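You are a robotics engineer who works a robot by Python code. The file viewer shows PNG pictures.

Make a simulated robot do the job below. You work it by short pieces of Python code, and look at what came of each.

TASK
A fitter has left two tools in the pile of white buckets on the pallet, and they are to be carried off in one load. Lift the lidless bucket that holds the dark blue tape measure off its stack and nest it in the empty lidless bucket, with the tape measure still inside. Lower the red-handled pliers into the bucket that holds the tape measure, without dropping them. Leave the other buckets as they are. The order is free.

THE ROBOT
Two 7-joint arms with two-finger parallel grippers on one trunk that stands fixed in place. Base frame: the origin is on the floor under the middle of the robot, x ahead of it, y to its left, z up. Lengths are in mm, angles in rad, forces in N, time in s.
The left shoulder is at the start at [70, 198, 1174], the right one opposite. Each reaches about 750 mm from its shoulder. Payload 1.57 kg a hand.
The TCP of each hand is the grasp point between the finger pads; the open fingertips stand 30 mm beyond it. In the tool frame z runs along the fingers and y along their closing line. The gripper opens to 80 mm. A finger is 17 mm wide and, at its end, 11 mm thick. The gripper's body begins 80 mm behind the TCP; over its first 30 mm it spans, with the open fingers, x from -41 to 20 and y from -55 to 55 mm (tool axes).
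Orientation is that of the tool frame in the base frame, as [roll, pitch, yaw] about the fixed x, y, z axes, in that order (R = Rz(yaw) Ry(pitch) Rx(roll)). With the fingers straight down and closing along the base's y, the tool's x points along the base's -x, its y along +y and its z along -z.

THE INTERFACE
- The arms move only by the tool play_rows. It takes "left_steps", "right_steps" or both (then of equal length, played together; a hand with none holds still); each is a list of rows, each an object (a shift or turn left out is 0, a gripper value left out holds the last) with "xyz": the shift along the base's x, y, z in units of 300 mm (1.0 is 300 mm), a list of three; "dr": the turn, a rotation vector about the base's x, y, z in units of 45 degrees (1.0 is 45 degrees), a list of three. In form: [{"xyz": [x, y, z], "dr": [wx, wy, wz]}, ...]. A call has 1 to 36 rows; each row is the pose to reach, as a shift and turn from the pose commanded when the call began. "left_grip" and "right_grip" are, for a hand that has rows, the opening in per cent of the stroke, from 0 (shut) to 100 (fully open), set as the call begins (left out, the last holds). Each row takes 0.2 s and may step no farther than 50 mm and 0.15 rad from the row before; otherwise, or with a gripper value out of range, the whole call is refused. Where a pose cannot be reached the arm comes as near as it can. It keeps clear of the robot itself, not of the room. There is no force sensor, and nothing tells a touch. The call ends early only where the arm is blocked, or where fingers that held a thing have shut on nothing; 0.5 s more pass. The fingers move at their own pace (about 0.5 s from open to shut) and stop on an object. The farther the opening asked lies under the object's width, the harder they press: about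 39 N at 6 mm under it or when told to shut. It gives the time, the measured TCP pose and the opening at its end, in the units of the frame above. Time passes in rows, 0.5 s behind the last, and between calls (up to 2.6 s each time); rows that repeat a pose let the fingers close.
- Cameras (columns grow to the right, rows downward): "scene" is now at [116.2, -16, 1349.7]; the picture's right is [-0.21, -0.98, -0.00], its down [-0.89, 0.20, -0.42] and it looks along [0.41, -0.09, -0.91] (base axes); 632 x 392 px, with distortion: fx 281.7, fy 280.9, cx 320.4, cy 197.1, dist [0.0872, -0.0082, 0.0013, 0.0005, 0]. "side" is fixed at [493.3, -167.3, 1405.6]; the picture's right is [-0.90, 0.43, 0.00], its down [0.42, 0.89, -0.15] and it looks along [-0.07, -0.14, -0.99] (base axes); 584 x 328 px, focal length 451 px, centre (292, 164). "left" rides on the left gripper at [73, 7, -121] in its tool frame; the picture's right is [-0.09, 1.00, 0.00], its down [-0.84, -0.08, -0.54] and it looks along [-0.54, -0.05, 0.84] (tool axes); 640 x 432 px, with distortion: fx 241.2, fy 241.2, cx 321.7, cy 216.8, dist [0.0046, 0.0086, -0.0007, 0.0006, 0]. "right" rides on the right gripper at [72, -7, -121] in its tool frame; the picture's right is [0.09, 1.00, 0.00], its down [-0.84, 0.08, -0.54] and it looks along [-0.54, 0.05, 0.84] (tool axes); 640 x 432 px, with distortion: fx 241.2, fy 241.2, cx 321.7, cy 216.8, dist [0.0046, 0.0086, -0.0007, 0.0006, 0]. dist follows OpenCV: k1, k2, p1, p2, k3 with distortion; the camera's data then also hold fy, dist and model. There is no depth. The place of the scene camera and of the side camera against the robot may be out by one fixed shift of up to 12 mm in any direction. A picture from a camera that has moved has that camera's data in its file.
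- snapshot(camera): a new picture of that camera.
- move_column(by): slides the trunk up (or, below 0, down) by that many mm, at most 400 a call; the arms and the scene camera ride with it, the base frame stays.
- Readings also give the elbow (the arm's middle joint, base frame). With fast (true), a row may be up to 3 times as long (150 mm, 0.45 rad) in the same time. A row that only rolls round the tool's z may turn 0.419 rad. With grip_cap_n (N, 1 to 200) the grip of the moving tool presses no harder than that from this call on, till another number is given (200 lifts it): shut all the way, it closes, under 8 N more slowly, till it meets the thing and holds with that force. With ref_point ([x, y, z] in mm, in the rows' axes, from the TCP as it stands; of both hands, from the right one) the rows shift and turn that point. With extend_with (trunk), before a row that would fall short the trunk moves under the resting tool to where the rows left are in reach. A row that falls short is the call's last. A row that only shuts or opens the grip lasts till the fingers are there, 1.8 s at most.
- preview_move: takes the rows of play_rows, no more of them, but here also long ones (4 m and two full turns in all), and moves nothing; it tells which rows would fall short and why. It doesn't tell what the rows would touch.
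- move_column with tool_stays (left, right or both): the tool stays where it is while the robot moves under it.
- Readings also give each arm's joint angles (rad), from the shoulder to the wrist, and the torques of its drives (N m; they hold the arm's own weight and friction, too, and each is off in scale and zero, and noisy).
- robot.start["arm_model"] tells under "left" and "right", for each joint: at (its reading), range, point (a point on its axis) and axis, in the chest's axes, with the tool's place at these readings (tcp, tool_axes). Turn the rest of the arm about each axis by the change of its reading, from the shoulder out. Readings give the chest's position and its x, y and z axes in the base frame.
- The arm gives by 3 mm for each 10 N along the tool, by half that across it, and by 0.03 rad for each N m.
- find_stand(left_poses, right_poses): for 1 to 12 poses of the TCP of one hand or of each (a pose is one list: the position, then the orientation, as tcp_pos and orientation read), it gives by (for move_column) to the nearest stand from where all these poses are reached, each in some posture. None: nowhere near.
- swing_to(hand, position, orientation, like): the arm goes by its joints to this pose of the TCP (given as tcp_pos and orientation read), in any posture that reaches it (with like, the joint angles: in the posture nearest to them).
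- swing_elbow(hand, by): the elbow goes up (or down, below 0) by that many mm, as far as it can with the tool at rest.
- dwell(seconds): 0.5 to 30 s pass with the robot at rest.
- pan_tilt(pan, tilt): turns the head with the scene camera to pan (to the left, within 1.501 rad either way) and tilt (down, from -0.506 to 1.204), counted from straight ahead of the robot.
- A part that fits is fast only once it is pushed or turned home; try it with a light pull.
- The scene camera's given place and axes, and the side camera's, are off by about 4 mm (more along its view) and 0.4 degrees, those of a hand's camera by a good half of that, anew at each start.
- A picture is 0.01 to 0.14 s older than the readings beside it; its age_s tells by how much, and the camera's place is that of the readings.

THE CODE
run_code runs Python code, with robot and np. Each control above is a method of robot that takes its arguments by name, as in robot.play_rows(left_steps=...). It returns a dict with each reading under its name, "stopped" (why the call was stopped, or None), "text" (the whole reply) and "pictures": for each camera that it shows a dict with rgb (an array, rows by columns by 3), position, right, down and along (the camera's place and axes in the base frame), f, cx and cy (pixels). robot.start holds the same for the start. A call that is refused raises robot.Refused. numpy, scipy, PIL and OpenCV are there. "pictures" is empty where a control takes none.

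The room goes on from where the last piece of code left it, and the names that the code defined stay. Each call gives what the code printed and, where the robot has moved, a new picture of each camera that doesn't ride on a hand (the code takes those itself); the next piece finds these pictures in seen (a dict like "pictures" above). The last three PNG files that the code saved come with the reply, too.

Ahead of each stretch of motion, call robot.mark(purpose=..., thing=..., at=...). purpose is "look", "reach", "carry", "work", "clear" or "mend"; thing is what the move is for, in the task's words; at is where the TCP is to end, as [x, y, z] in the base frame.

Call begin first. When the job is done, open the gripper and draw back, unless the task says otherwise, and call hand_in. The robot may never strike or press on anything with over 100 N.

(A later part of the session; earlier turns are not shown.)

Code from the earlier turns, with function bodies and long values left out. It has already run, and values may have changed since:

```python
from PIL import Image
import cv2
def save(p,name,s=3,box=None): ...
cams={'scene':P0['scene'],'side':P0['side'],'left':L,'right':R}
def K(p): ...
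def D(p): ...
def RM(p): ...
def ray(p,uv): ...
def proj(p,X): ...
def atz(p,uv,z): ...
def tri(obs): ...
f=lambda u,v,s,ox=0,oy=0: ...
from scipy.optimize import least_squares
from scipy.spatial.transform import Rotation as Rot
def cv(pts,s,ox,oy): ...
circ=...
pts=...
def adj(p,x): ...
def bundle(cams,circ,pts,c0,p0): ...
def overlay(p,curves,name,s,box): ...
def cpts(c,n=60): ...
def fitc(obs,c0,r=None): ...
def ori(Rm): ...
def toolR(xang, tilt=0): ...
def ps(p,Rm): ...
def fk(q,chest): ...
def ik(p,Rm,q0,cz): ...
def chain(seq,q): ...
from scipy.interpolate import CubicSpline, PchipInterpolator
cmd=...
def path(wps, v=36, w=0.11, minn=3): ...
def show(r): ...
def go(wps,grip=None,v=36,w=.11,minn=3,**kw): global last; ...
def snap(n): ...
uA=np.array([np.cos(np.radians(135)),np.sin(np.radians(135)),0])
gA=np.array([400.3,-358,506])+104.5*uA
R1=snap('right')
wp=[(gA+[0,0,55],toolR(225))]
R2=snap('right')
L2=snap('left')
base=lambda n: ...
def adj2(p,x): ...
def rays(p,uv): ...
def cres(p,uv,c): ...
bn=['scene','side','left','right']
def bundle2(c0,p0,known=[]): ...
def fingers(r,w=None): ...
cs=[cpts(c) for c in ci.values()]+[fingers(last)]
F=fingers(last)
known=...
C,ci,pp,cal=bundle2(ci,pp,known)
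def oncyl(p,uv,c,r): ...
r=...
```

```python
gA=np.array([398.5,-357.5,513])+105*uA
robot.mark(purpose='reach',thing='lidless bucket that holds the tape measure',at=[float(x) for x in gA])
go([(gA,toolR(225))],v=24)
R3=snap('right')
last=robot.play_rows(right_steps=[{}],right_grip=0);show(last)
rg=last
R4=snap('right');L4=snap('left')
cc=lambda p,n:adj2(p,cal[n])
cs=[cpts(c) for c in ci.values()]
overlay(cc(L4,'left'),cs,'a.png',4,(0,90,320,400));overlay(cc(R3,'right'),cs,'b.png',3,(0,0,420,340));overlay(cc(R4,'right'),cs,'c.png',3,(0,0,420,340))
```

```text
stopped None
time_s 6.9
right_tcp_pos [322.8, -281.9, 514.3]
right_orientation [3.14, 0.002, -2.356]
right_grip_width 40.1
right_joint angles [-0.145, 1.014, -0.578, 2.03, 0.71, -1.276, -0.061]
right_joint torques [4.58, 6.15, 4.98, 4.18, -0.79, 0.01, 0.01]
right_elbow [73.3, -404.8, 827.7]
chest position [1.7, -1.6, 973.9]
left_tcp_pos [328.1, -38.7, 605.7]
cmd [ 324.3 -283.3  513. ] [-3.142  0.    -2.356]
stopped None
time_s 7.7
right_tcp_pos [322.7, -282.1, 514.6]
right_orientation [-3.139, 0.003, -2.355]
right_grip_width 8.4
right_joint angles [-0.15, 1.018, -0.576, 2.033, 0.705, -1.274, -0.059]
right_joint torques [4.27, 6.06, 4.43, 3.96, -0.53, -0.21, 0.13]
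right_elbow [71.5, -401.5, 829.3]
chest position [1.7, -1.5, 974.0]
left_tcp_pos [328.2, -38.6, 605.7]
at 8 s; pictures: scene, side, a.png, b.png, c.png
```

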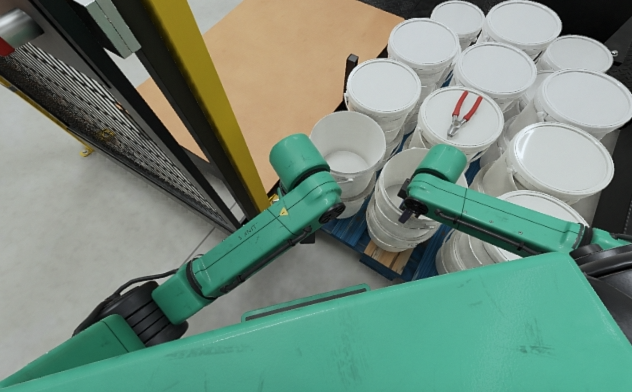

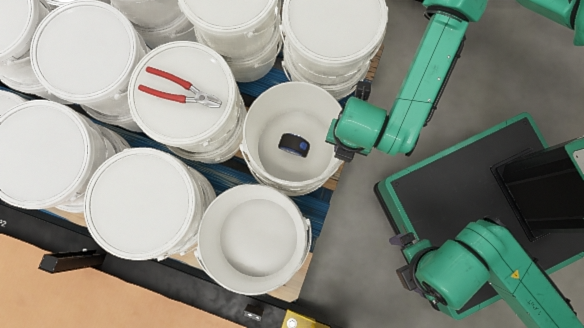

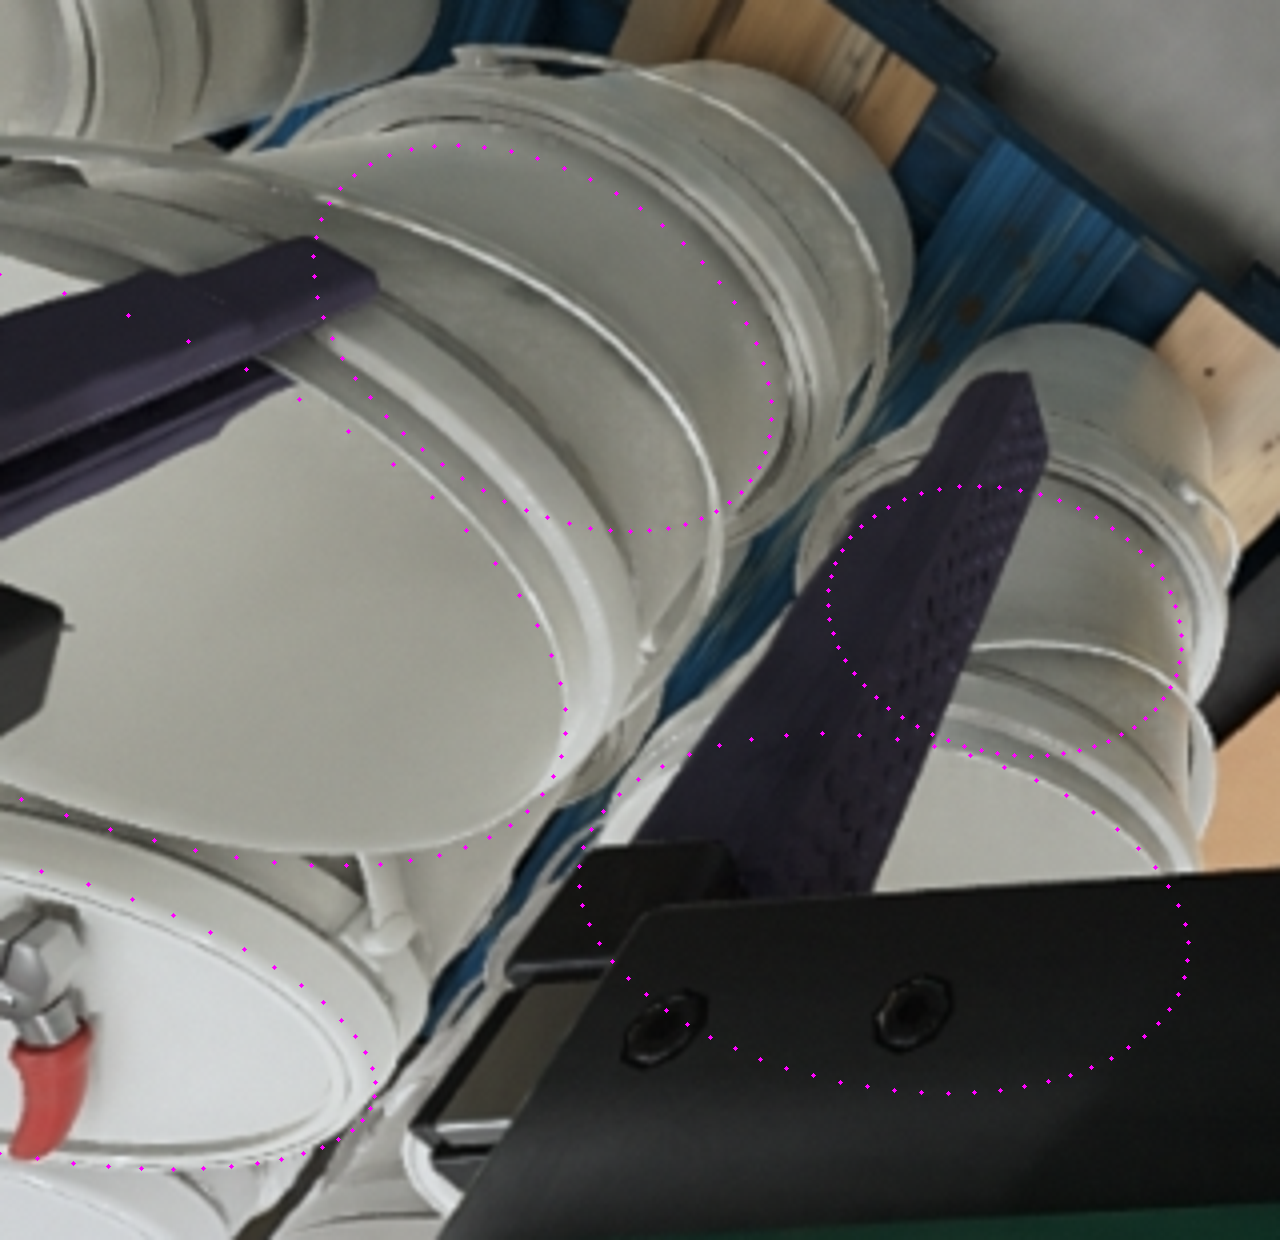

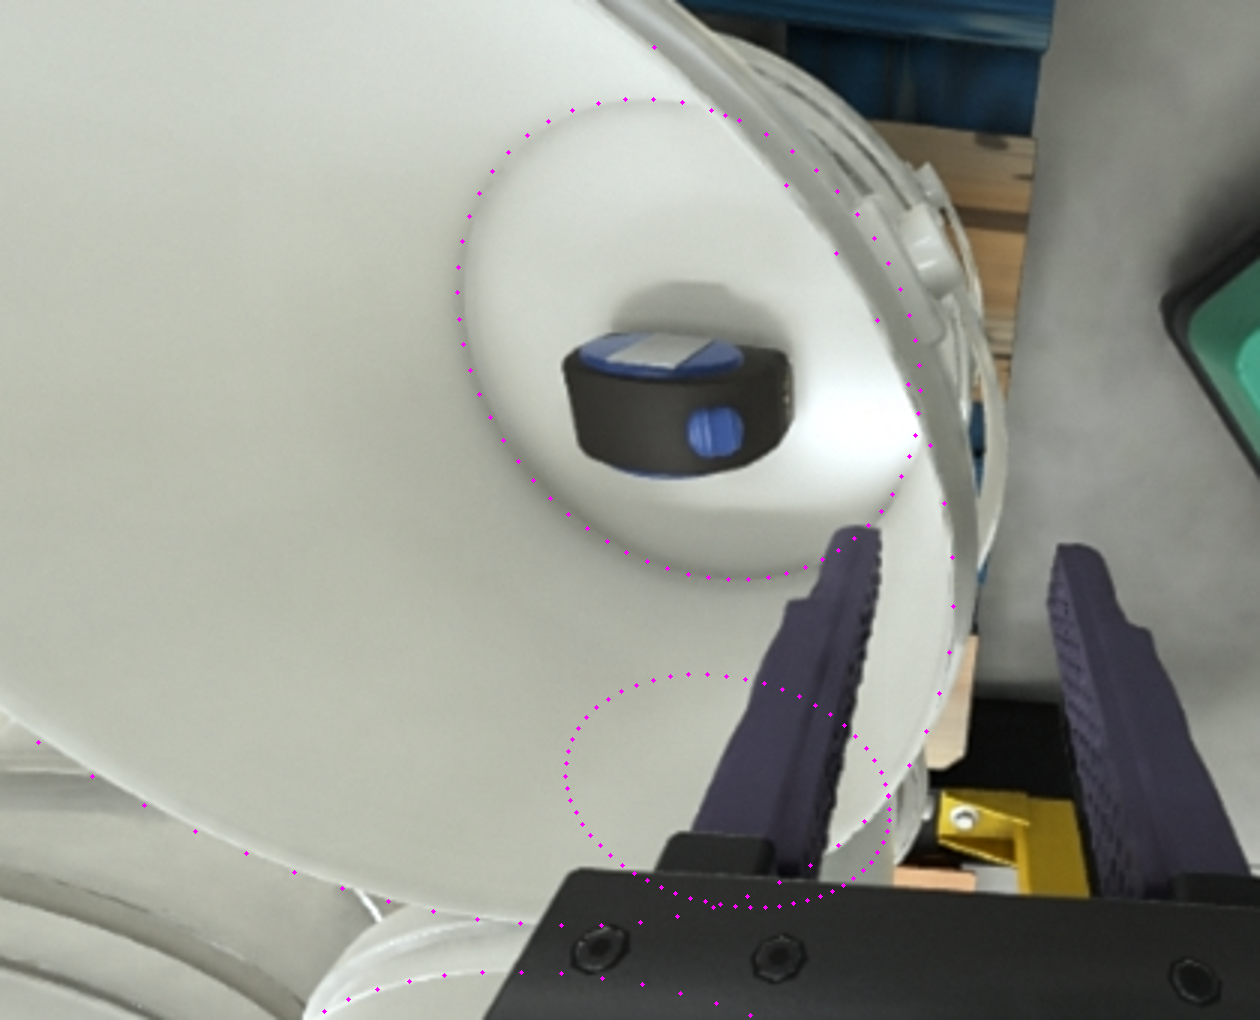

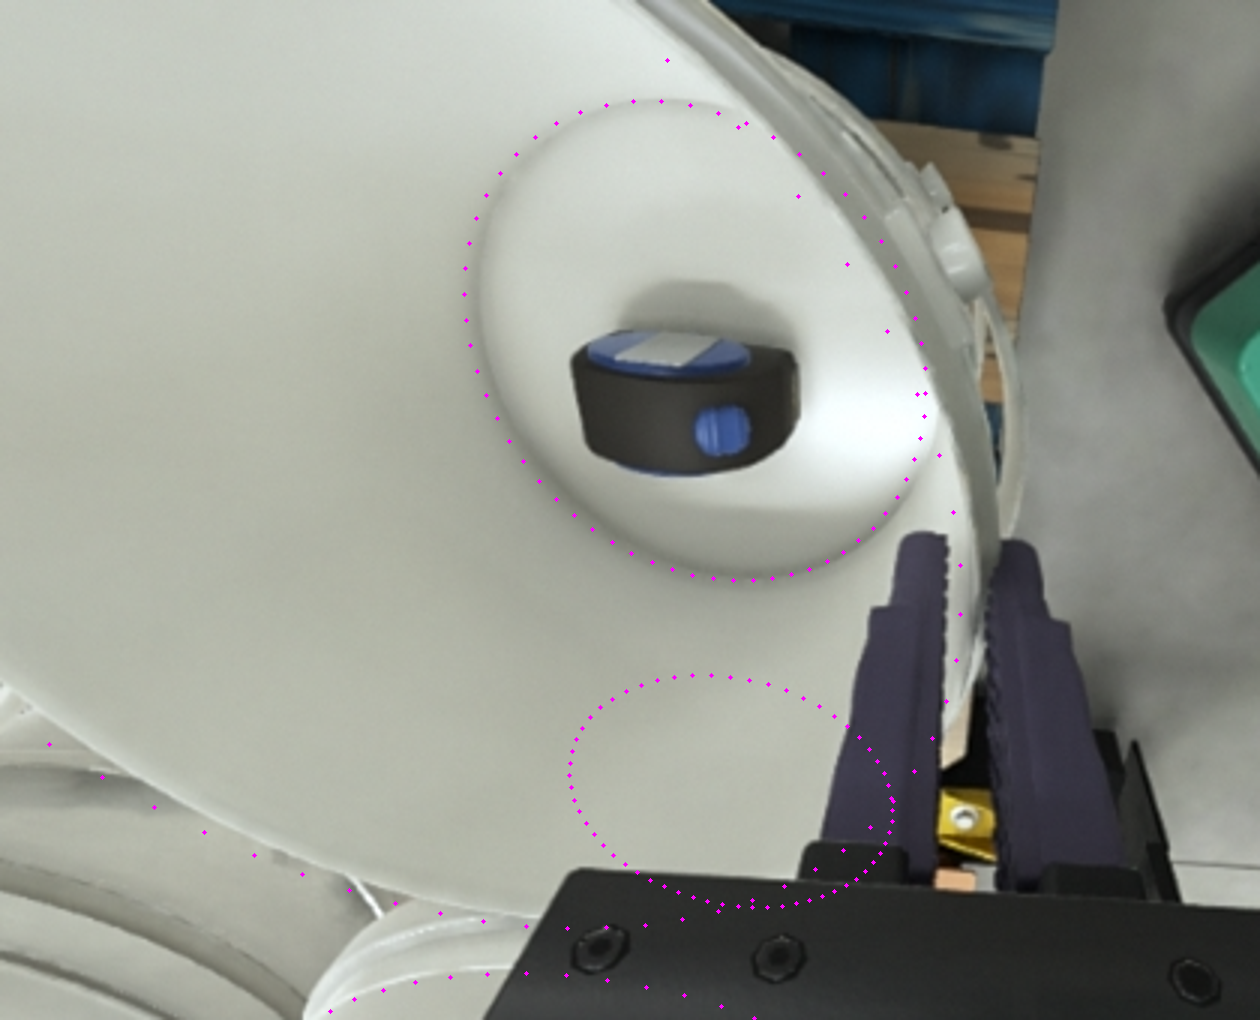

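```python
gB=np.array([560,-199.4,548])+103*uA
robot.mark(purpose='carry',thing='lidless bucket that holds the tape measure',at=[float(x) for x in gB])
go([(gA+[0,0,55],toolR(225))],v=16)
R5=snap('right');L5=snap('left')
d=np.array(last['right_tcp_pos'])-rg['right_tcp_pos']+4*uA
cs=[cpts(ci[n])+d for n in('A','Ab')]
overlay(cc(L5,'left'),cs,'a.png',4,(0,90,320,432));overlay(cc(R5,'right'),cs,'b.png',3,(0,0,420,340));overlay(cc(snap('side'),'side'),cs,'c.png',4,(110,30,400,305))
```

```text
stopped None
time_s 9.4
right_tcp_pos [322.2, -283.3, 569.5]
right_orientation [3.133, 0.004, -2.357]
right_grip_width 8.6
right_joint angles [-0.204, 1.164, -0.443, 2.222, 0.841, -1.347, 0.003]
right_joint torques [6.41, 6.73, 6.58, 4.46, -1.46, 0.02, -0.02]
right_elbow [70.9, -422.2, 862.2]
chest position [2.0, -1.8, 973.1]
left_tcp_pos [328.4, -38.8, 605.5]
cmd [ 324.3 -283.3  568. ] [-3.142  0.    -2.356]
at 9 s; pictures: scene, side, a.png, b.png, c.png
```

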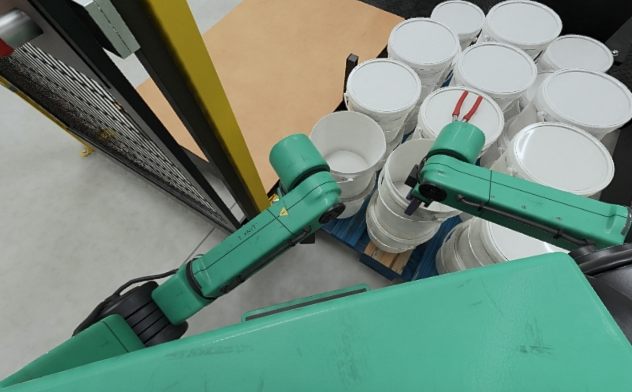

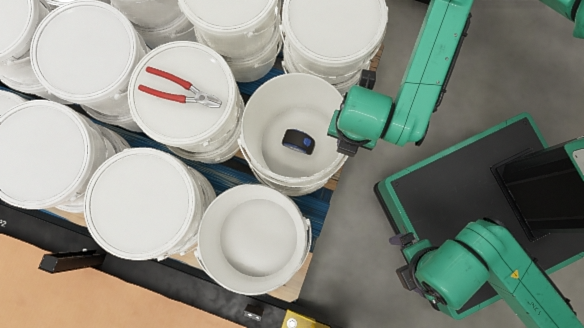

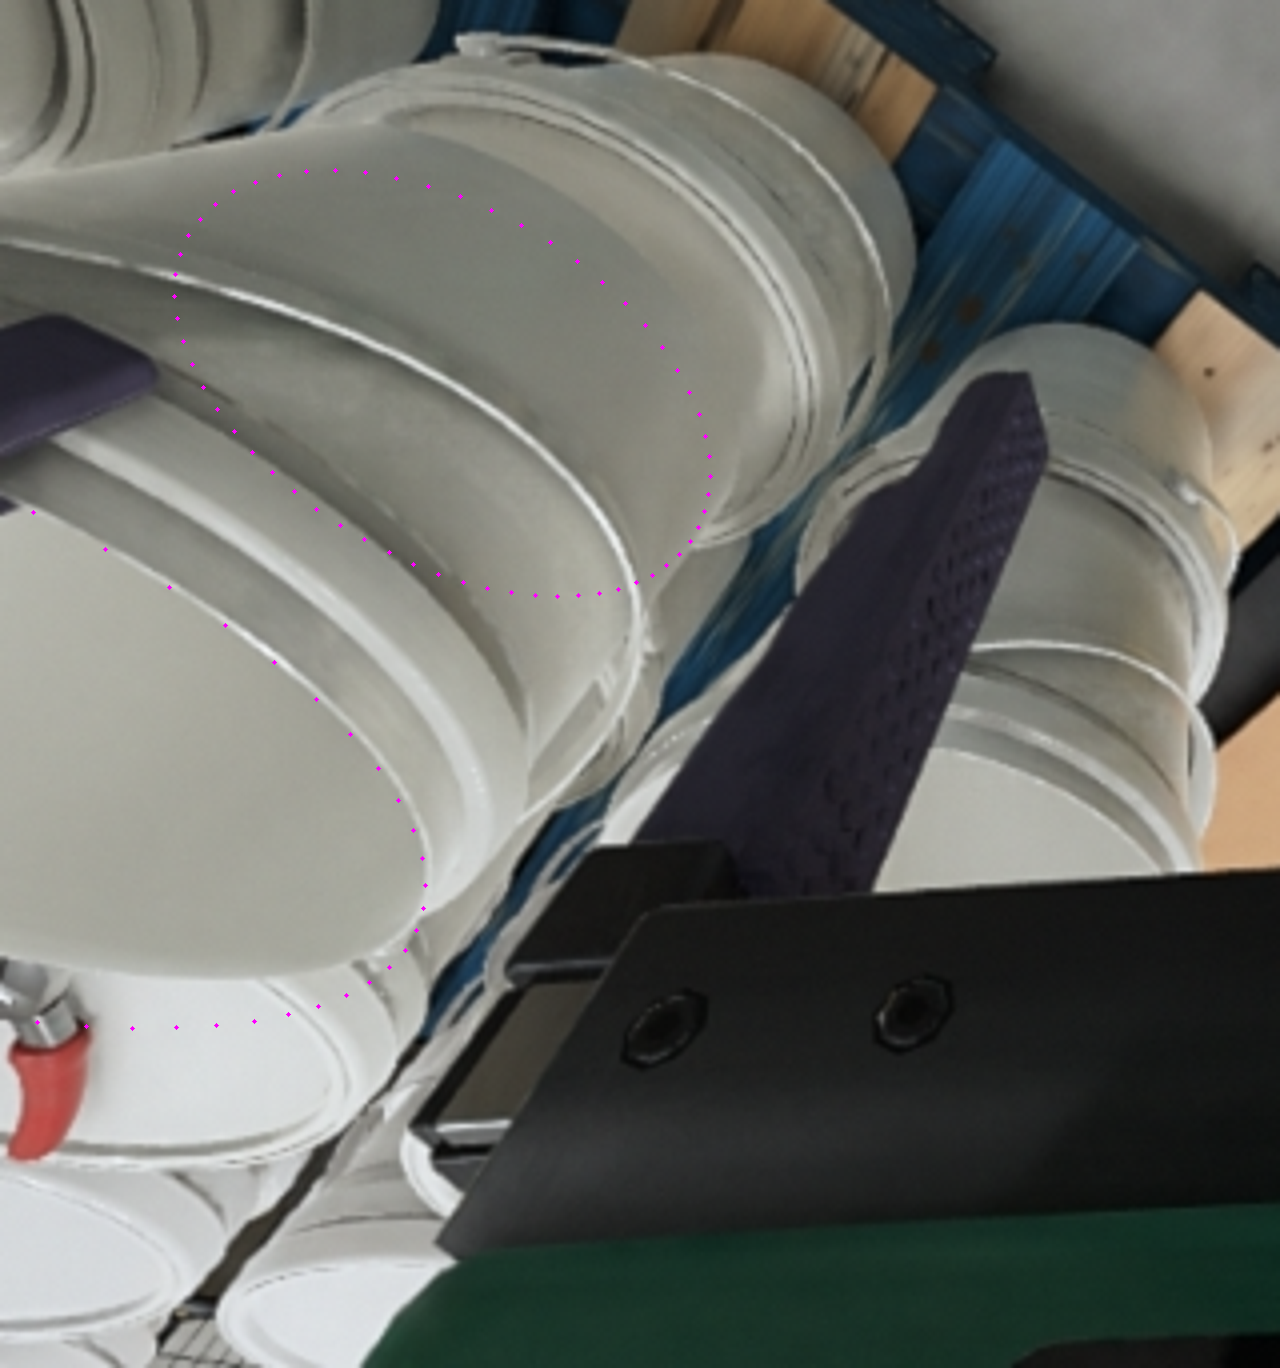

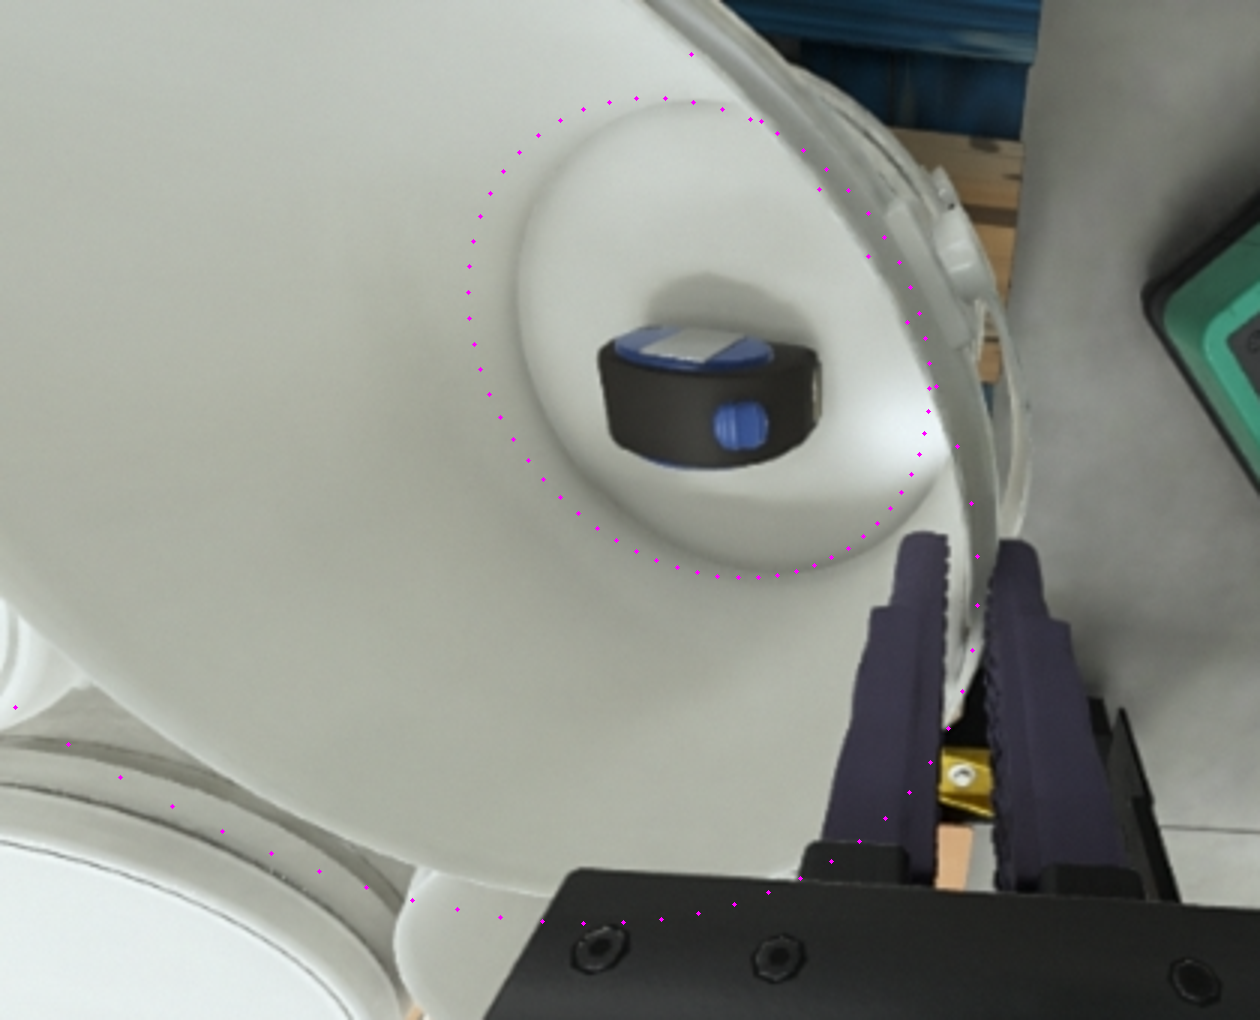

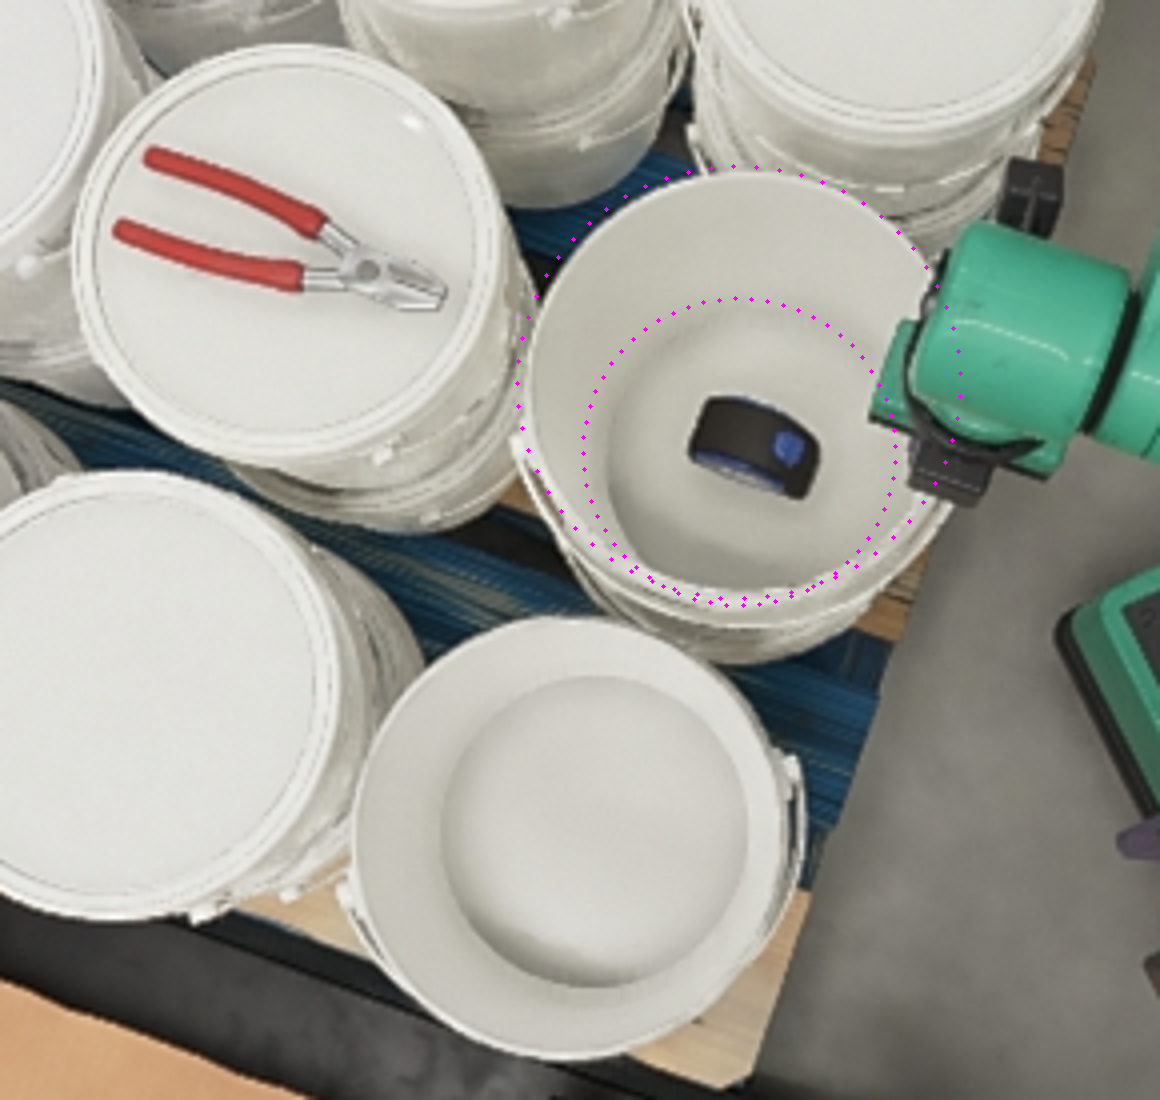

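```python
def ring(c,Rm,dz,r,n=720):
    t=np.linspace(0,2*np.pi,n,endpoint=False);return c+np.c_[r*np.cos(t),r*np.sin(t),np.full(n,dz)]@Rm.T
def dcurve(p,X,uv):
    ok=(X-p['position'])@p['along']>30
    q=proj(p,X);q[~ok]=1e5;out=[]
    for u in uv:
        i=np.argmin(np.linalg.norm(q-u,axis=1));t=q[(i+1)%len(q)]-q[i-1];t/=np.linalg.norm(t);e=np.array(u)-q[i]
        out.append(t[0]*e[1]-t[1]*e[0])
    return out
def fitb(obs,c0):
    def res(x):
        Rm=Rot.from_rotvec([x[3],x[4],0]).as_matrix();r=[]
        for p,k,uv in obs: r+=dcurve(p,ring(x[:3],Rm,*({'r':(0,104.5),'b':(-175,88.7)}[k])),uv)
        return r
    s=least_squares(res,np.r_[c0,0,0],x_scale=[1,1,1,.01,.01],loss='soft_l1',diff_step=None)
    print(s.x[:3].round(1),np.degrees(s.x[3:]).round(2),'rms',np.sqrt(np.mean(s.fun**2)).round(2));return s.x
S5=snap('side')
obs=[(cc(L5,'left'),'r',cv([(100,538),(200,602),(300,680),(380,762),(430,860),(370,953),(240,978),(120,973),(20,958)],4,0,90)),
(cc(R5,'right'),'r',cv([(10,605),(100,688),(250,790),(400,860),(550,895),(660,20),(780,135),(870,258),(940,410),(968,520)],3,0,0)),
(cc(R5,'right'),'b',cv([(517,280),(550,170),(690,100),(545,420),(640,525),(780,570),(890,535)],3,0,0)),
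(cc(S5,'side'),'r',cv([(745,170),(620,208),(545,295),(529,390),(860,200),(915,252)],4,110,30)),
(cc(S5,'side'),'b',cv([(608,455),(630,540),(640,360)],4,110,30))]
xb=fitb(obs,[395,-355,560]);r5=last
# same fit on the picture before the grasp, as a check of bias
obs0=[(C[c],'r',circ['A'][c]) for c in('left2','right2','side')]+[(C[c],'b',circ['Ab'][c]) for c in('right2','side')]
x0=fitb(obs0,[398,-358,514])
```

```text
[ 394.7 -358.2  562. ] [2.62 2.9 ] rms 0.97
[ 398.3 -358.3  514.2] [-0.07  0.35] rms 0.58
at 9 s; pictures: none, as the robot has not moved
```

```python
Rc=Rot.from_rotvec(np.radians([-2.65,-2.7,0])).as_matrix()
off=Rc@(xb[:3]-cmd['p']);Rh=Rc@cmd['R'];print(off)
cB=np.array([560.3,-199.5,515])
wp=[(np.array([396,-356,620])-off,Rh),(np.array([404,-352,690])-off,Rh),(np.array([440,-317,724])-off,Rh),(np.array([520,-238,726])-off,Rh),(cB+[0,0,200]-off,Rh)]
rows=path(wp,v=28)
print(robot.preview_move(right_steps=rows)['text'])
print((np.array([r['xyz'] for r in rows])*300+cmd['p']+off).round())
chain([(p.round(),Rm,973) for p,Rm in wp],np.array(last['right_joint angles']))
```

```text
[ 70.53567014 -75.07114381   0.82421586]
every row is in reach
[[ 395. -358.  578.]
 [ 395. -357.  596.]
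 [ 396. -356.  623.]
 [ 398. -355.  650.]
 [ 401. -353.  678.]
 [ 410. -347.  702.]
 [ 426. -331.  718.]
 [ 444. -313.  724.]
 [ 464. -294.  725.]
 [ 483. -275.  726.]
 [ 502. -255.  726.]
 [ 522. -236.  726.]
 [ 541. -218.  722.]
 [ 554. -206.  717.]
 [ 560. -200.  715.]]
[ 325. -281.  619.] 973 [-0.25  1.28 -0.33  2.38  0.88 -1.4   0.1 ] 0.0 [  75. -434.  890.]
[ 333. -277.  689.] 973 [-0.26  1.36 -0.07  2.5   1.12 -1.55  0.13] 0.0 [  83. -441.  915.]
[ 369. -242.  723.] 973 [ 0.37  1.14 -0.51  2.41  1.16 -1.81  0.18] 0.0 [ 135. -419.  874.]
[ 449. -163.  725.] 973 [ 0.91  0.78 -0.99  2.03  1.13 -1.85  0.27] 0.0 [ 233. -357.  868.]
[ 490. -124.  714.] 973 [ 1.12  0.62 -1.21  1.78  1.16 -1.74  0.27] 0.0 [ 270. -322.  887.]
at 9 s; pictures: scene, side
```

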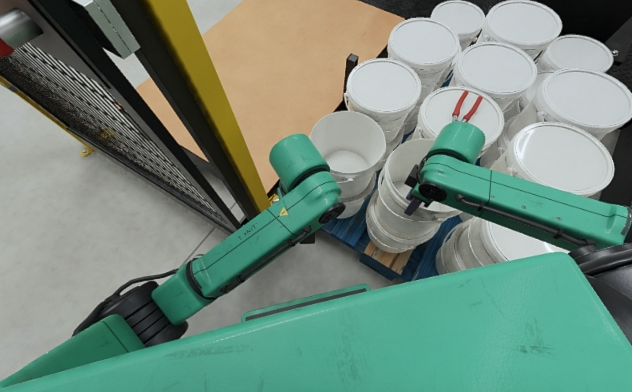

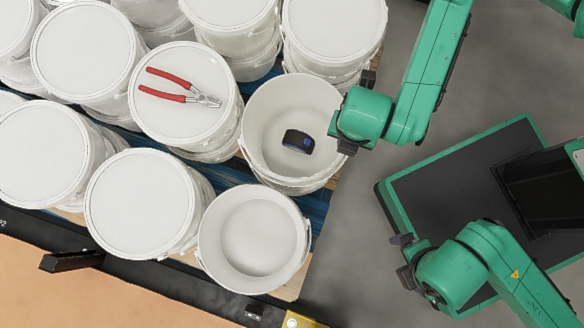

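```python
robot.mark(purpose='carry',thing='lidless bucket that holds the tape measure',at=[float(x) for x in cB+[0,0,34]-off])
go(wp,v=28)
R6=snap('right');L6=snap('left');S6=snap('side');SC6=snap('scene')
def pose(r): return np.array(r['right_tcp_pos']),Rot.from_euler('xyz',r['right_orientation']).as_matrix()
p5,R5m=pose(r5)
def held(r):
    p,Rm=pose(r);dR=Rm@R5m.T;return p+dR@(xb[:3]-p5),dR@Rot.from_rotvec([xb[3],xb[4],0]).as_matrix()
c,Rm=held(last);print(c,np.degrees(Rot.from_matrix(Rm).as_rotvec()))
cs=[ring(c,Rm,0,104.5,60),ring(c,Rm,-175,88.7,60),cpts(ci['B'],30)]
overlay(cc(SC6,'scene'),cs,'a.png',6,(260,30,460,230));overlay(cc(R6,'right'),cs,'b.png',3,(0,0,420,340));overlay(cc(S6,'side'),cs,'c.png',5,(150,130,400,328))
```

```text
stopped None
time_s 12.8
right_tcp_pos [488.4, -122.7, 716.3]
right_orientation [-3.077, 0.003, -2.36]
right_grip_width 8.6
right_joint angles [1.042, 0.595, -1.117, 1.801, 1.105, -1.801, 0.264]
right_joint torques [14.12, 1.01, 7.75, 3.41, -1.62, -0.12, -0.01]
right_elbow [267.0, -318.7, 871.3]
chest position [2.6, -1.0, 973.8]
left_tcp_pos [328.3, -38.6, 605.5]
cmd [ 489.8 -124.4  714.2] [-3.076e+00  1.000e-03 -2.356e+00]
[ 560.80943357 -198.03367259  716.47277141] [-0.38736062 -0.02289972 -0.19583407]
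at 13 s; pictures: scene, side, a.png, b.png, c.png
```

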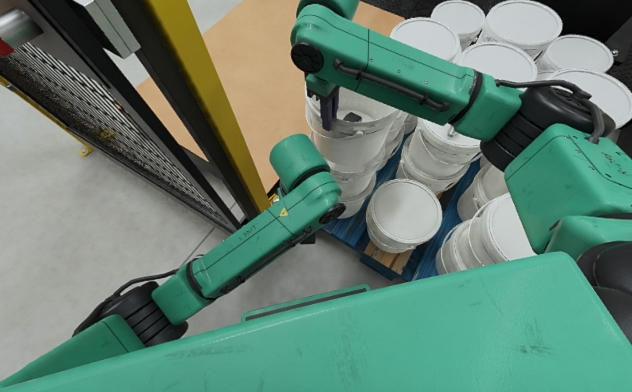

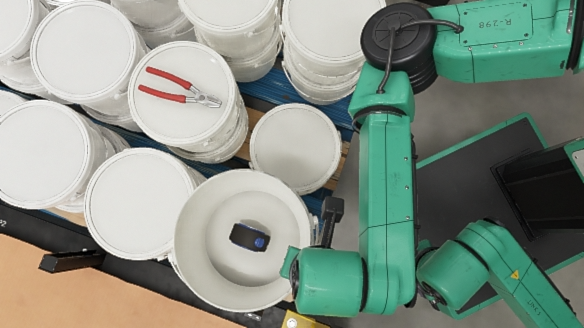

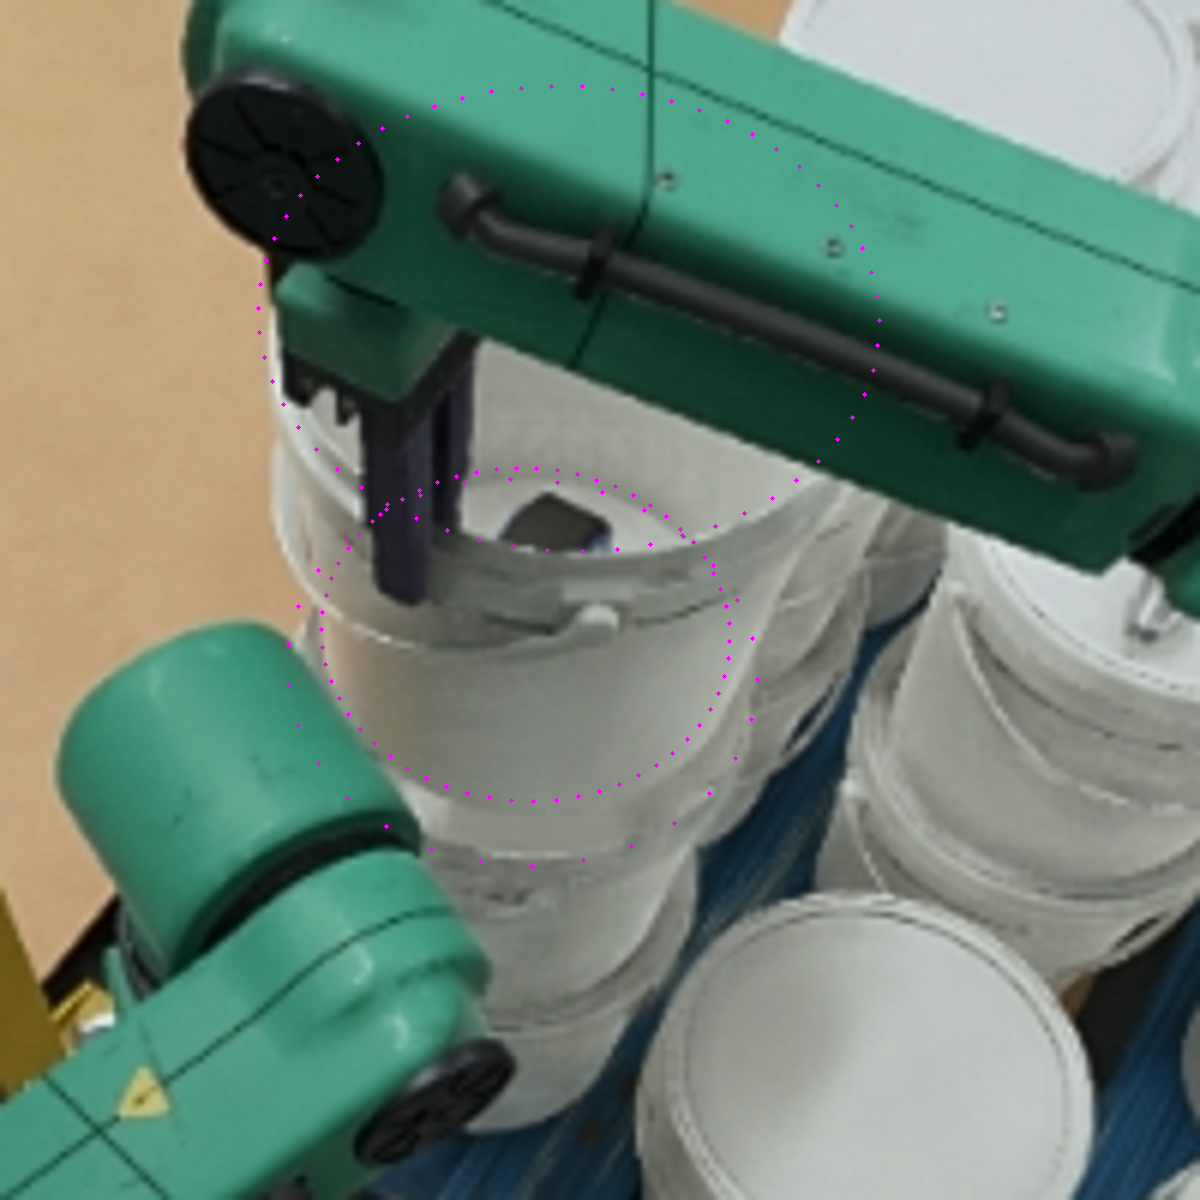

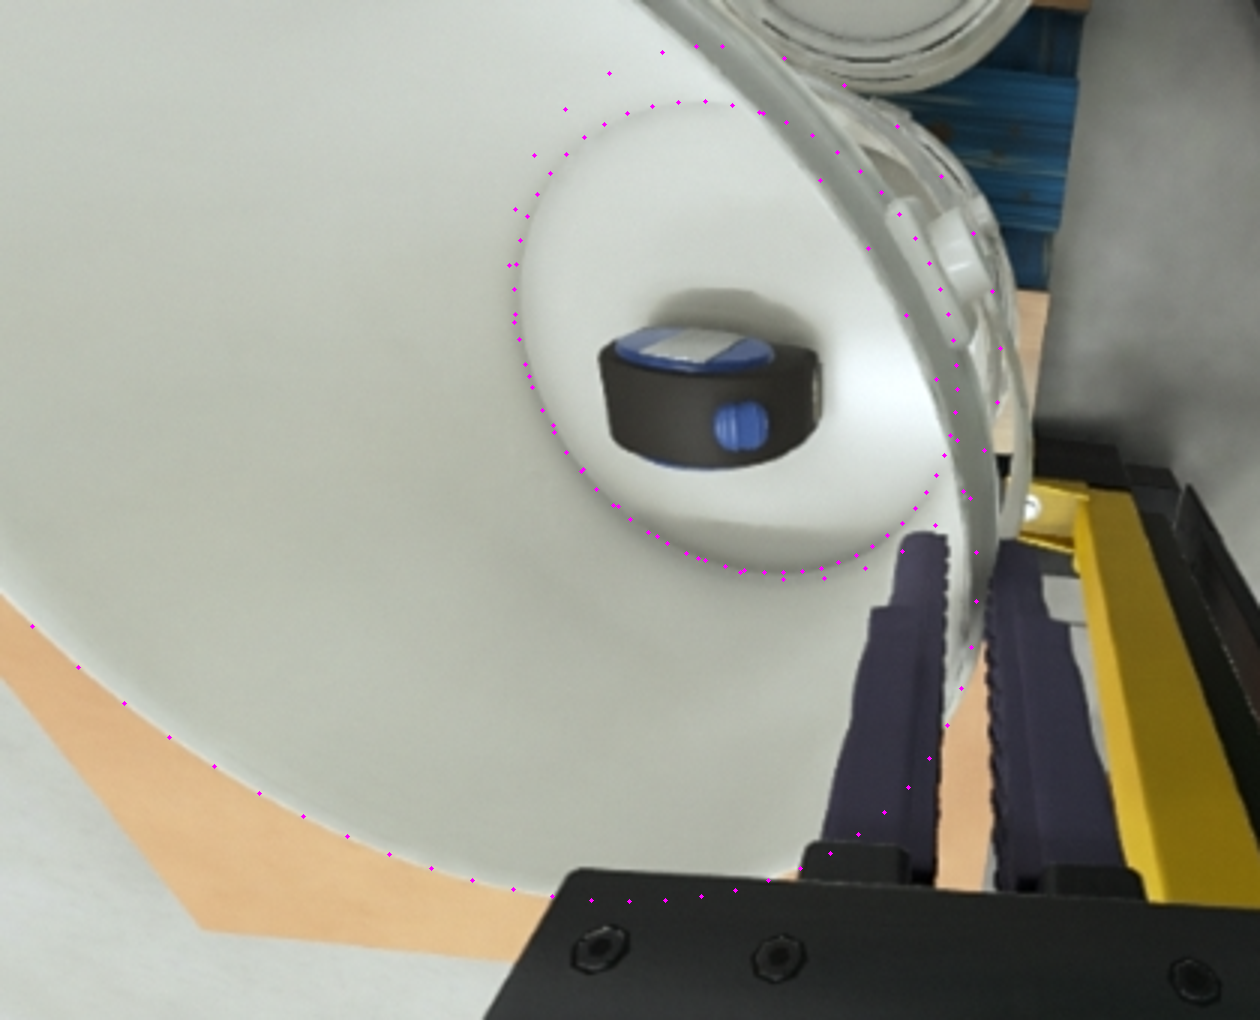

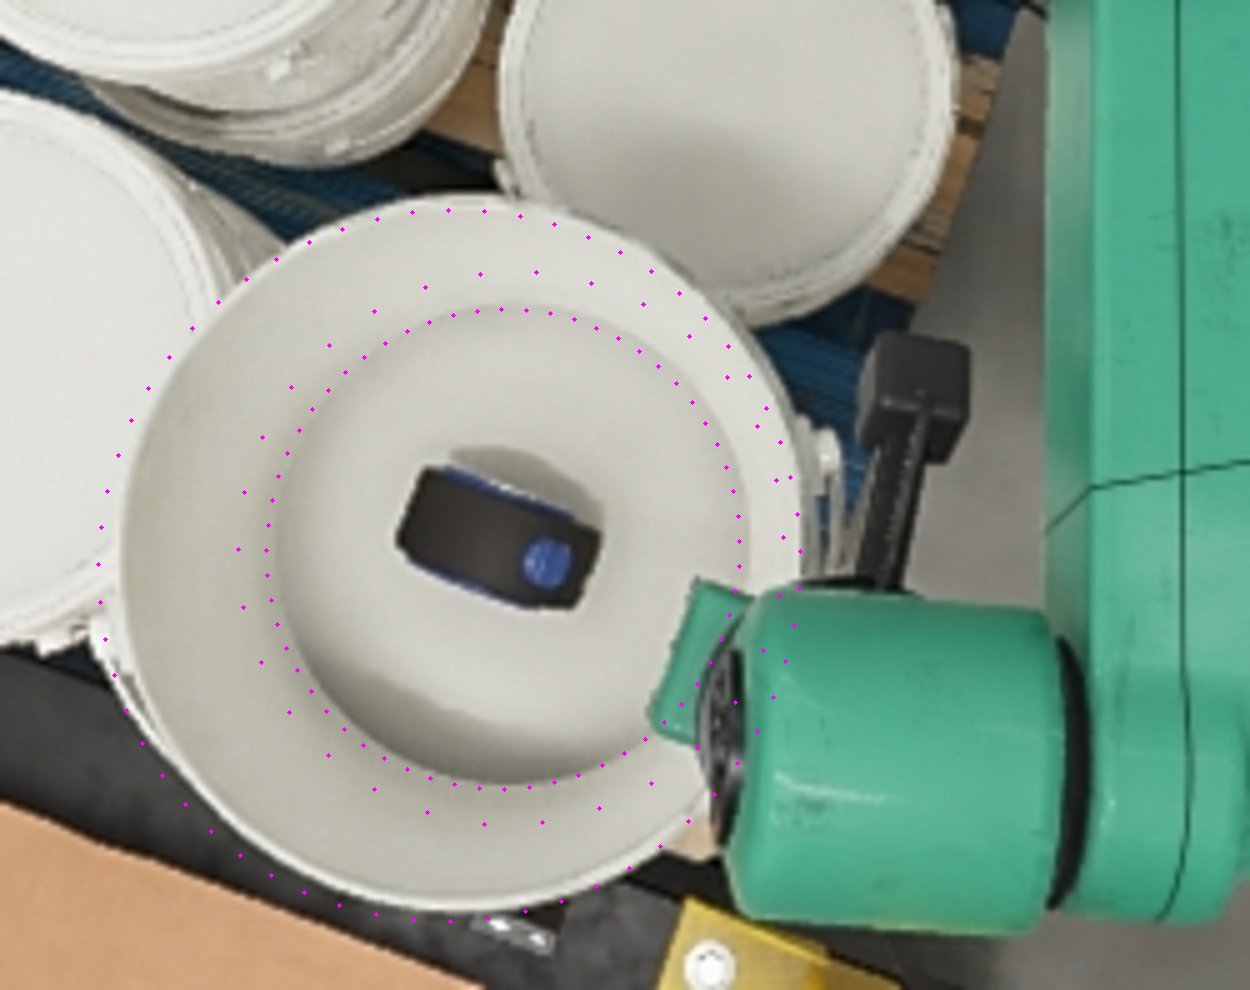

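```python
obs=[(cc(S6,'side'),'r',cv([(120,570),(150,410),(260,268),(460,203),(450,911),(300,874),(180,768),(600,884),(690,823)],5,150,130)),
(cc(S6,'side'),'b',cv([(275,550),(510,305),(750,545),(510,787),(345,720),(345,378)],5,150,130)),
(cc(SC6,'scene'),'r',cv([(272,370),(300,440),(350,490),(480,541),(600,556),(700,545),(790,503)],6,260,30))]
x6=fitb(obs,c);x6=fitb(obs[:2],c)
xB=fitb([(C['side'],'r',circ['B']['side']),(C['side'],'b',circ['Bb']['side'])],cB)
xB=fitb([(C[k],'r',circ['B'][k]) for k in('side','left2','right2')]+[(C['side'],'b',circ['Bb']['side'])],cB)
overlay(cc(L6,'left'),[ring(c,Rm,-179,91,60),cpts(ci['B'],30)],'a.png',6,(100,160,340,400))
```

```text
[ 554.8 -198.4  718.9] [-0.08 -0.59] rms 0.57
[ 554.8 -198.3  716.7] [-0.12 -0.78] rms 0.38
[ 559.9 -199.4  523.6] [-0.23 -0.04] rms 0.34
[ 560.1 -199.7  517.2] [-0.2  -0.31] rms 0.43
at 13 s; pictures: a.png
```

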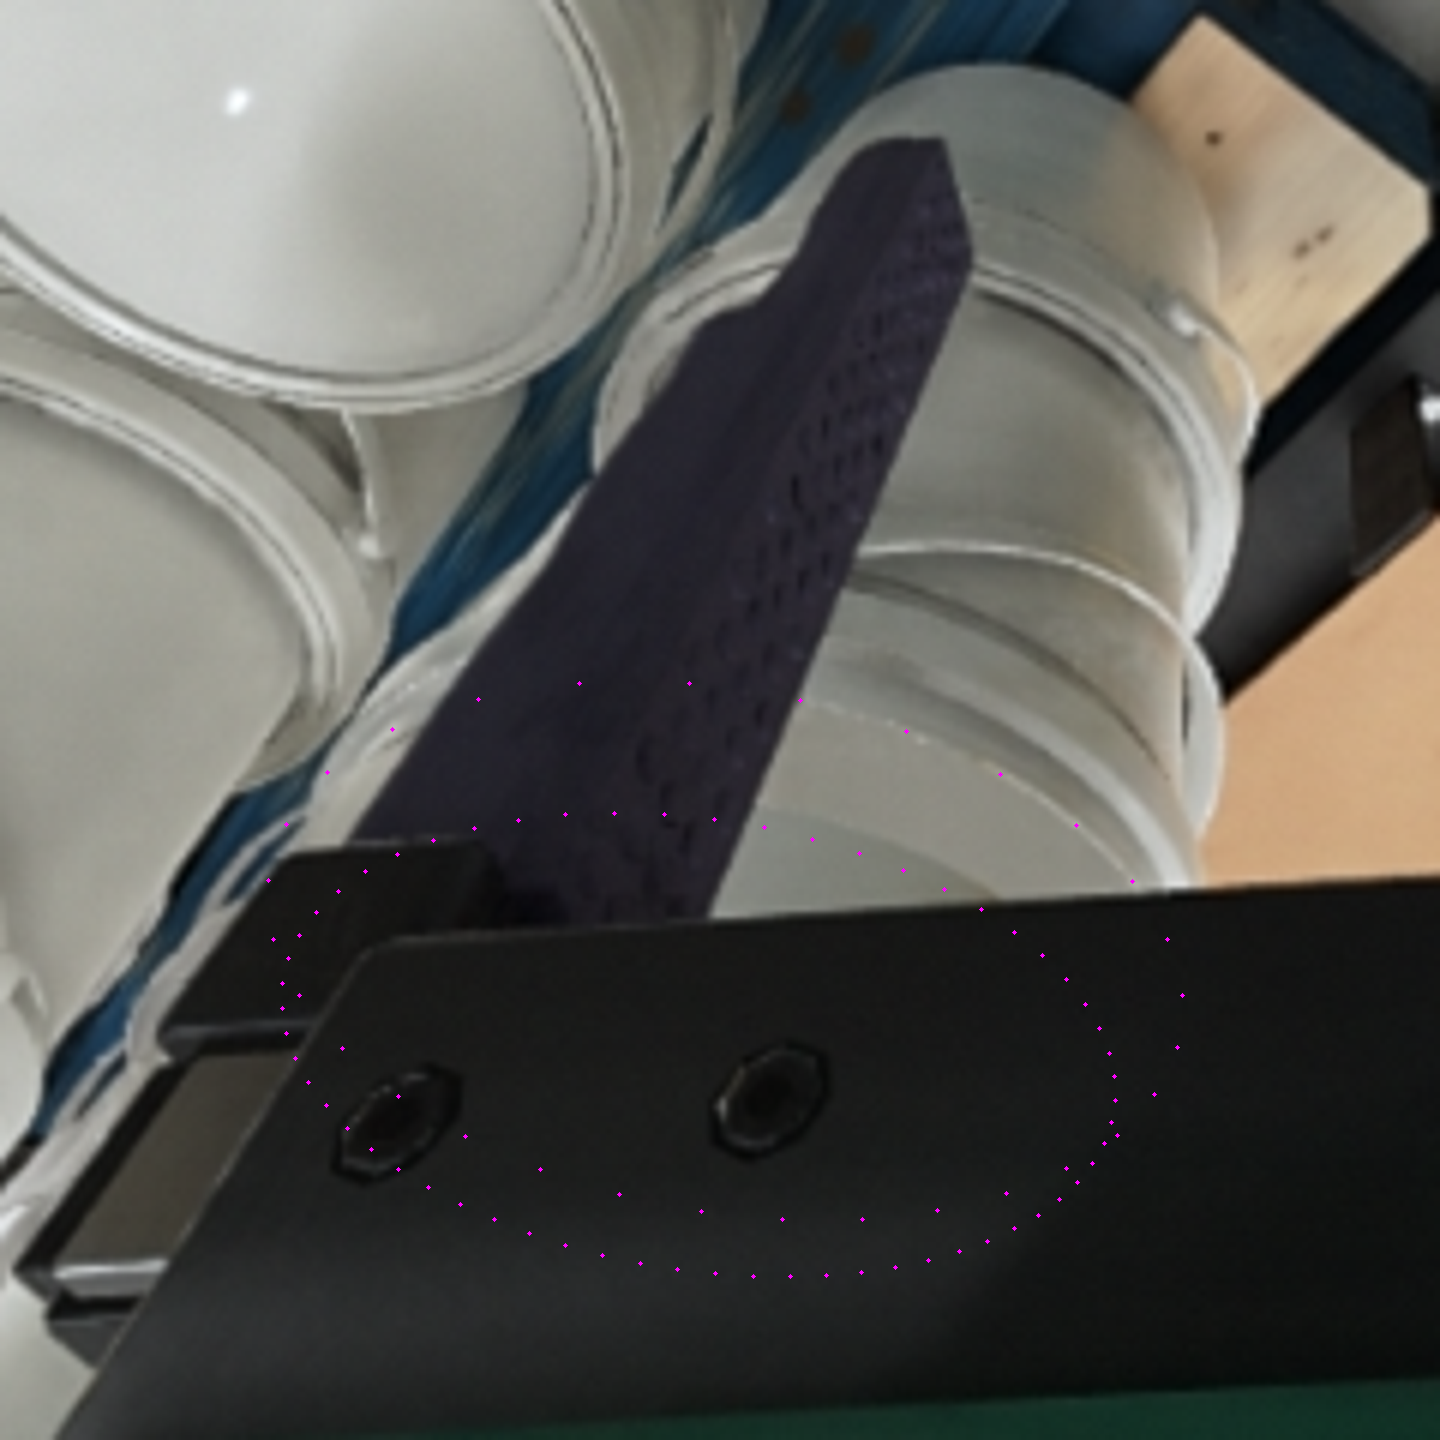

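```python
cB2=cB+[4,-1,0]
go([(cB2+[0,0,175]-off,Rh),(cB2+[0,0,84]-off,Rh)],v=22)
def look():
    global Rn,Ln,Sn,SCn
    Rn=cc(snap('right'),'right');Ln=cc(snap('left'),'left');Sn=cc(snap('side'),'side');SCn=cc(snap('scene'),'scene')
look()
c,Rm=held(last);print(c,np.degrees(Rot.from_matrix(Rm).as_rotvec()))
cs=[ring(c,Rm,0,104.5,60),ring(c,Rm,-175,88.7,60),cpts(ci['B'],30)]
overlay(SCn,cs[2:],'a.png',6,(270,60,440,230));overlay(Ln,cs[2:],'b.png',5,(130,160,334,364))
Image.fromarray(np.hstack([np.array(Image.open('a.png')),np.array(Image.open('b.png'))])).save('a.png')
overlay(Rn,cs,'b.png',3,(0,0,420,340));overlay(Sn,cs[:2],'c.png',5,(150,130,400,328))
```

```text
stopped None
time_s 14.9
right_tcp_pos [492.2, -124.3, 597.1]
right_orientation [-3.079, 0.003, -2.359]
right_grip_width 8.6
right_joint angles [0.883, 0.536, -1.244, 1.587, 0.927, -1.527, 0.187]
right_joint torques [14.75, 0.52, 7.0, 4.02, -1.67, -0.23, 0.0]
right_elbow [250.0, -305.0, 835.4]
chest position [2.6, -1.0, 973.8]
left_tcp_pos [328.4, -38.5, 605.5]
cmd [ 493.8 -125.4  598.2] [-3.076e+00  1.000e-03 -2.356e+00]
[ 564.6852789  -199.56088745  597.06381761] [-0.3061915   0.05780375 -0.13793782]
at 15 s; pictures: scene, side, b.png, c.png
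```

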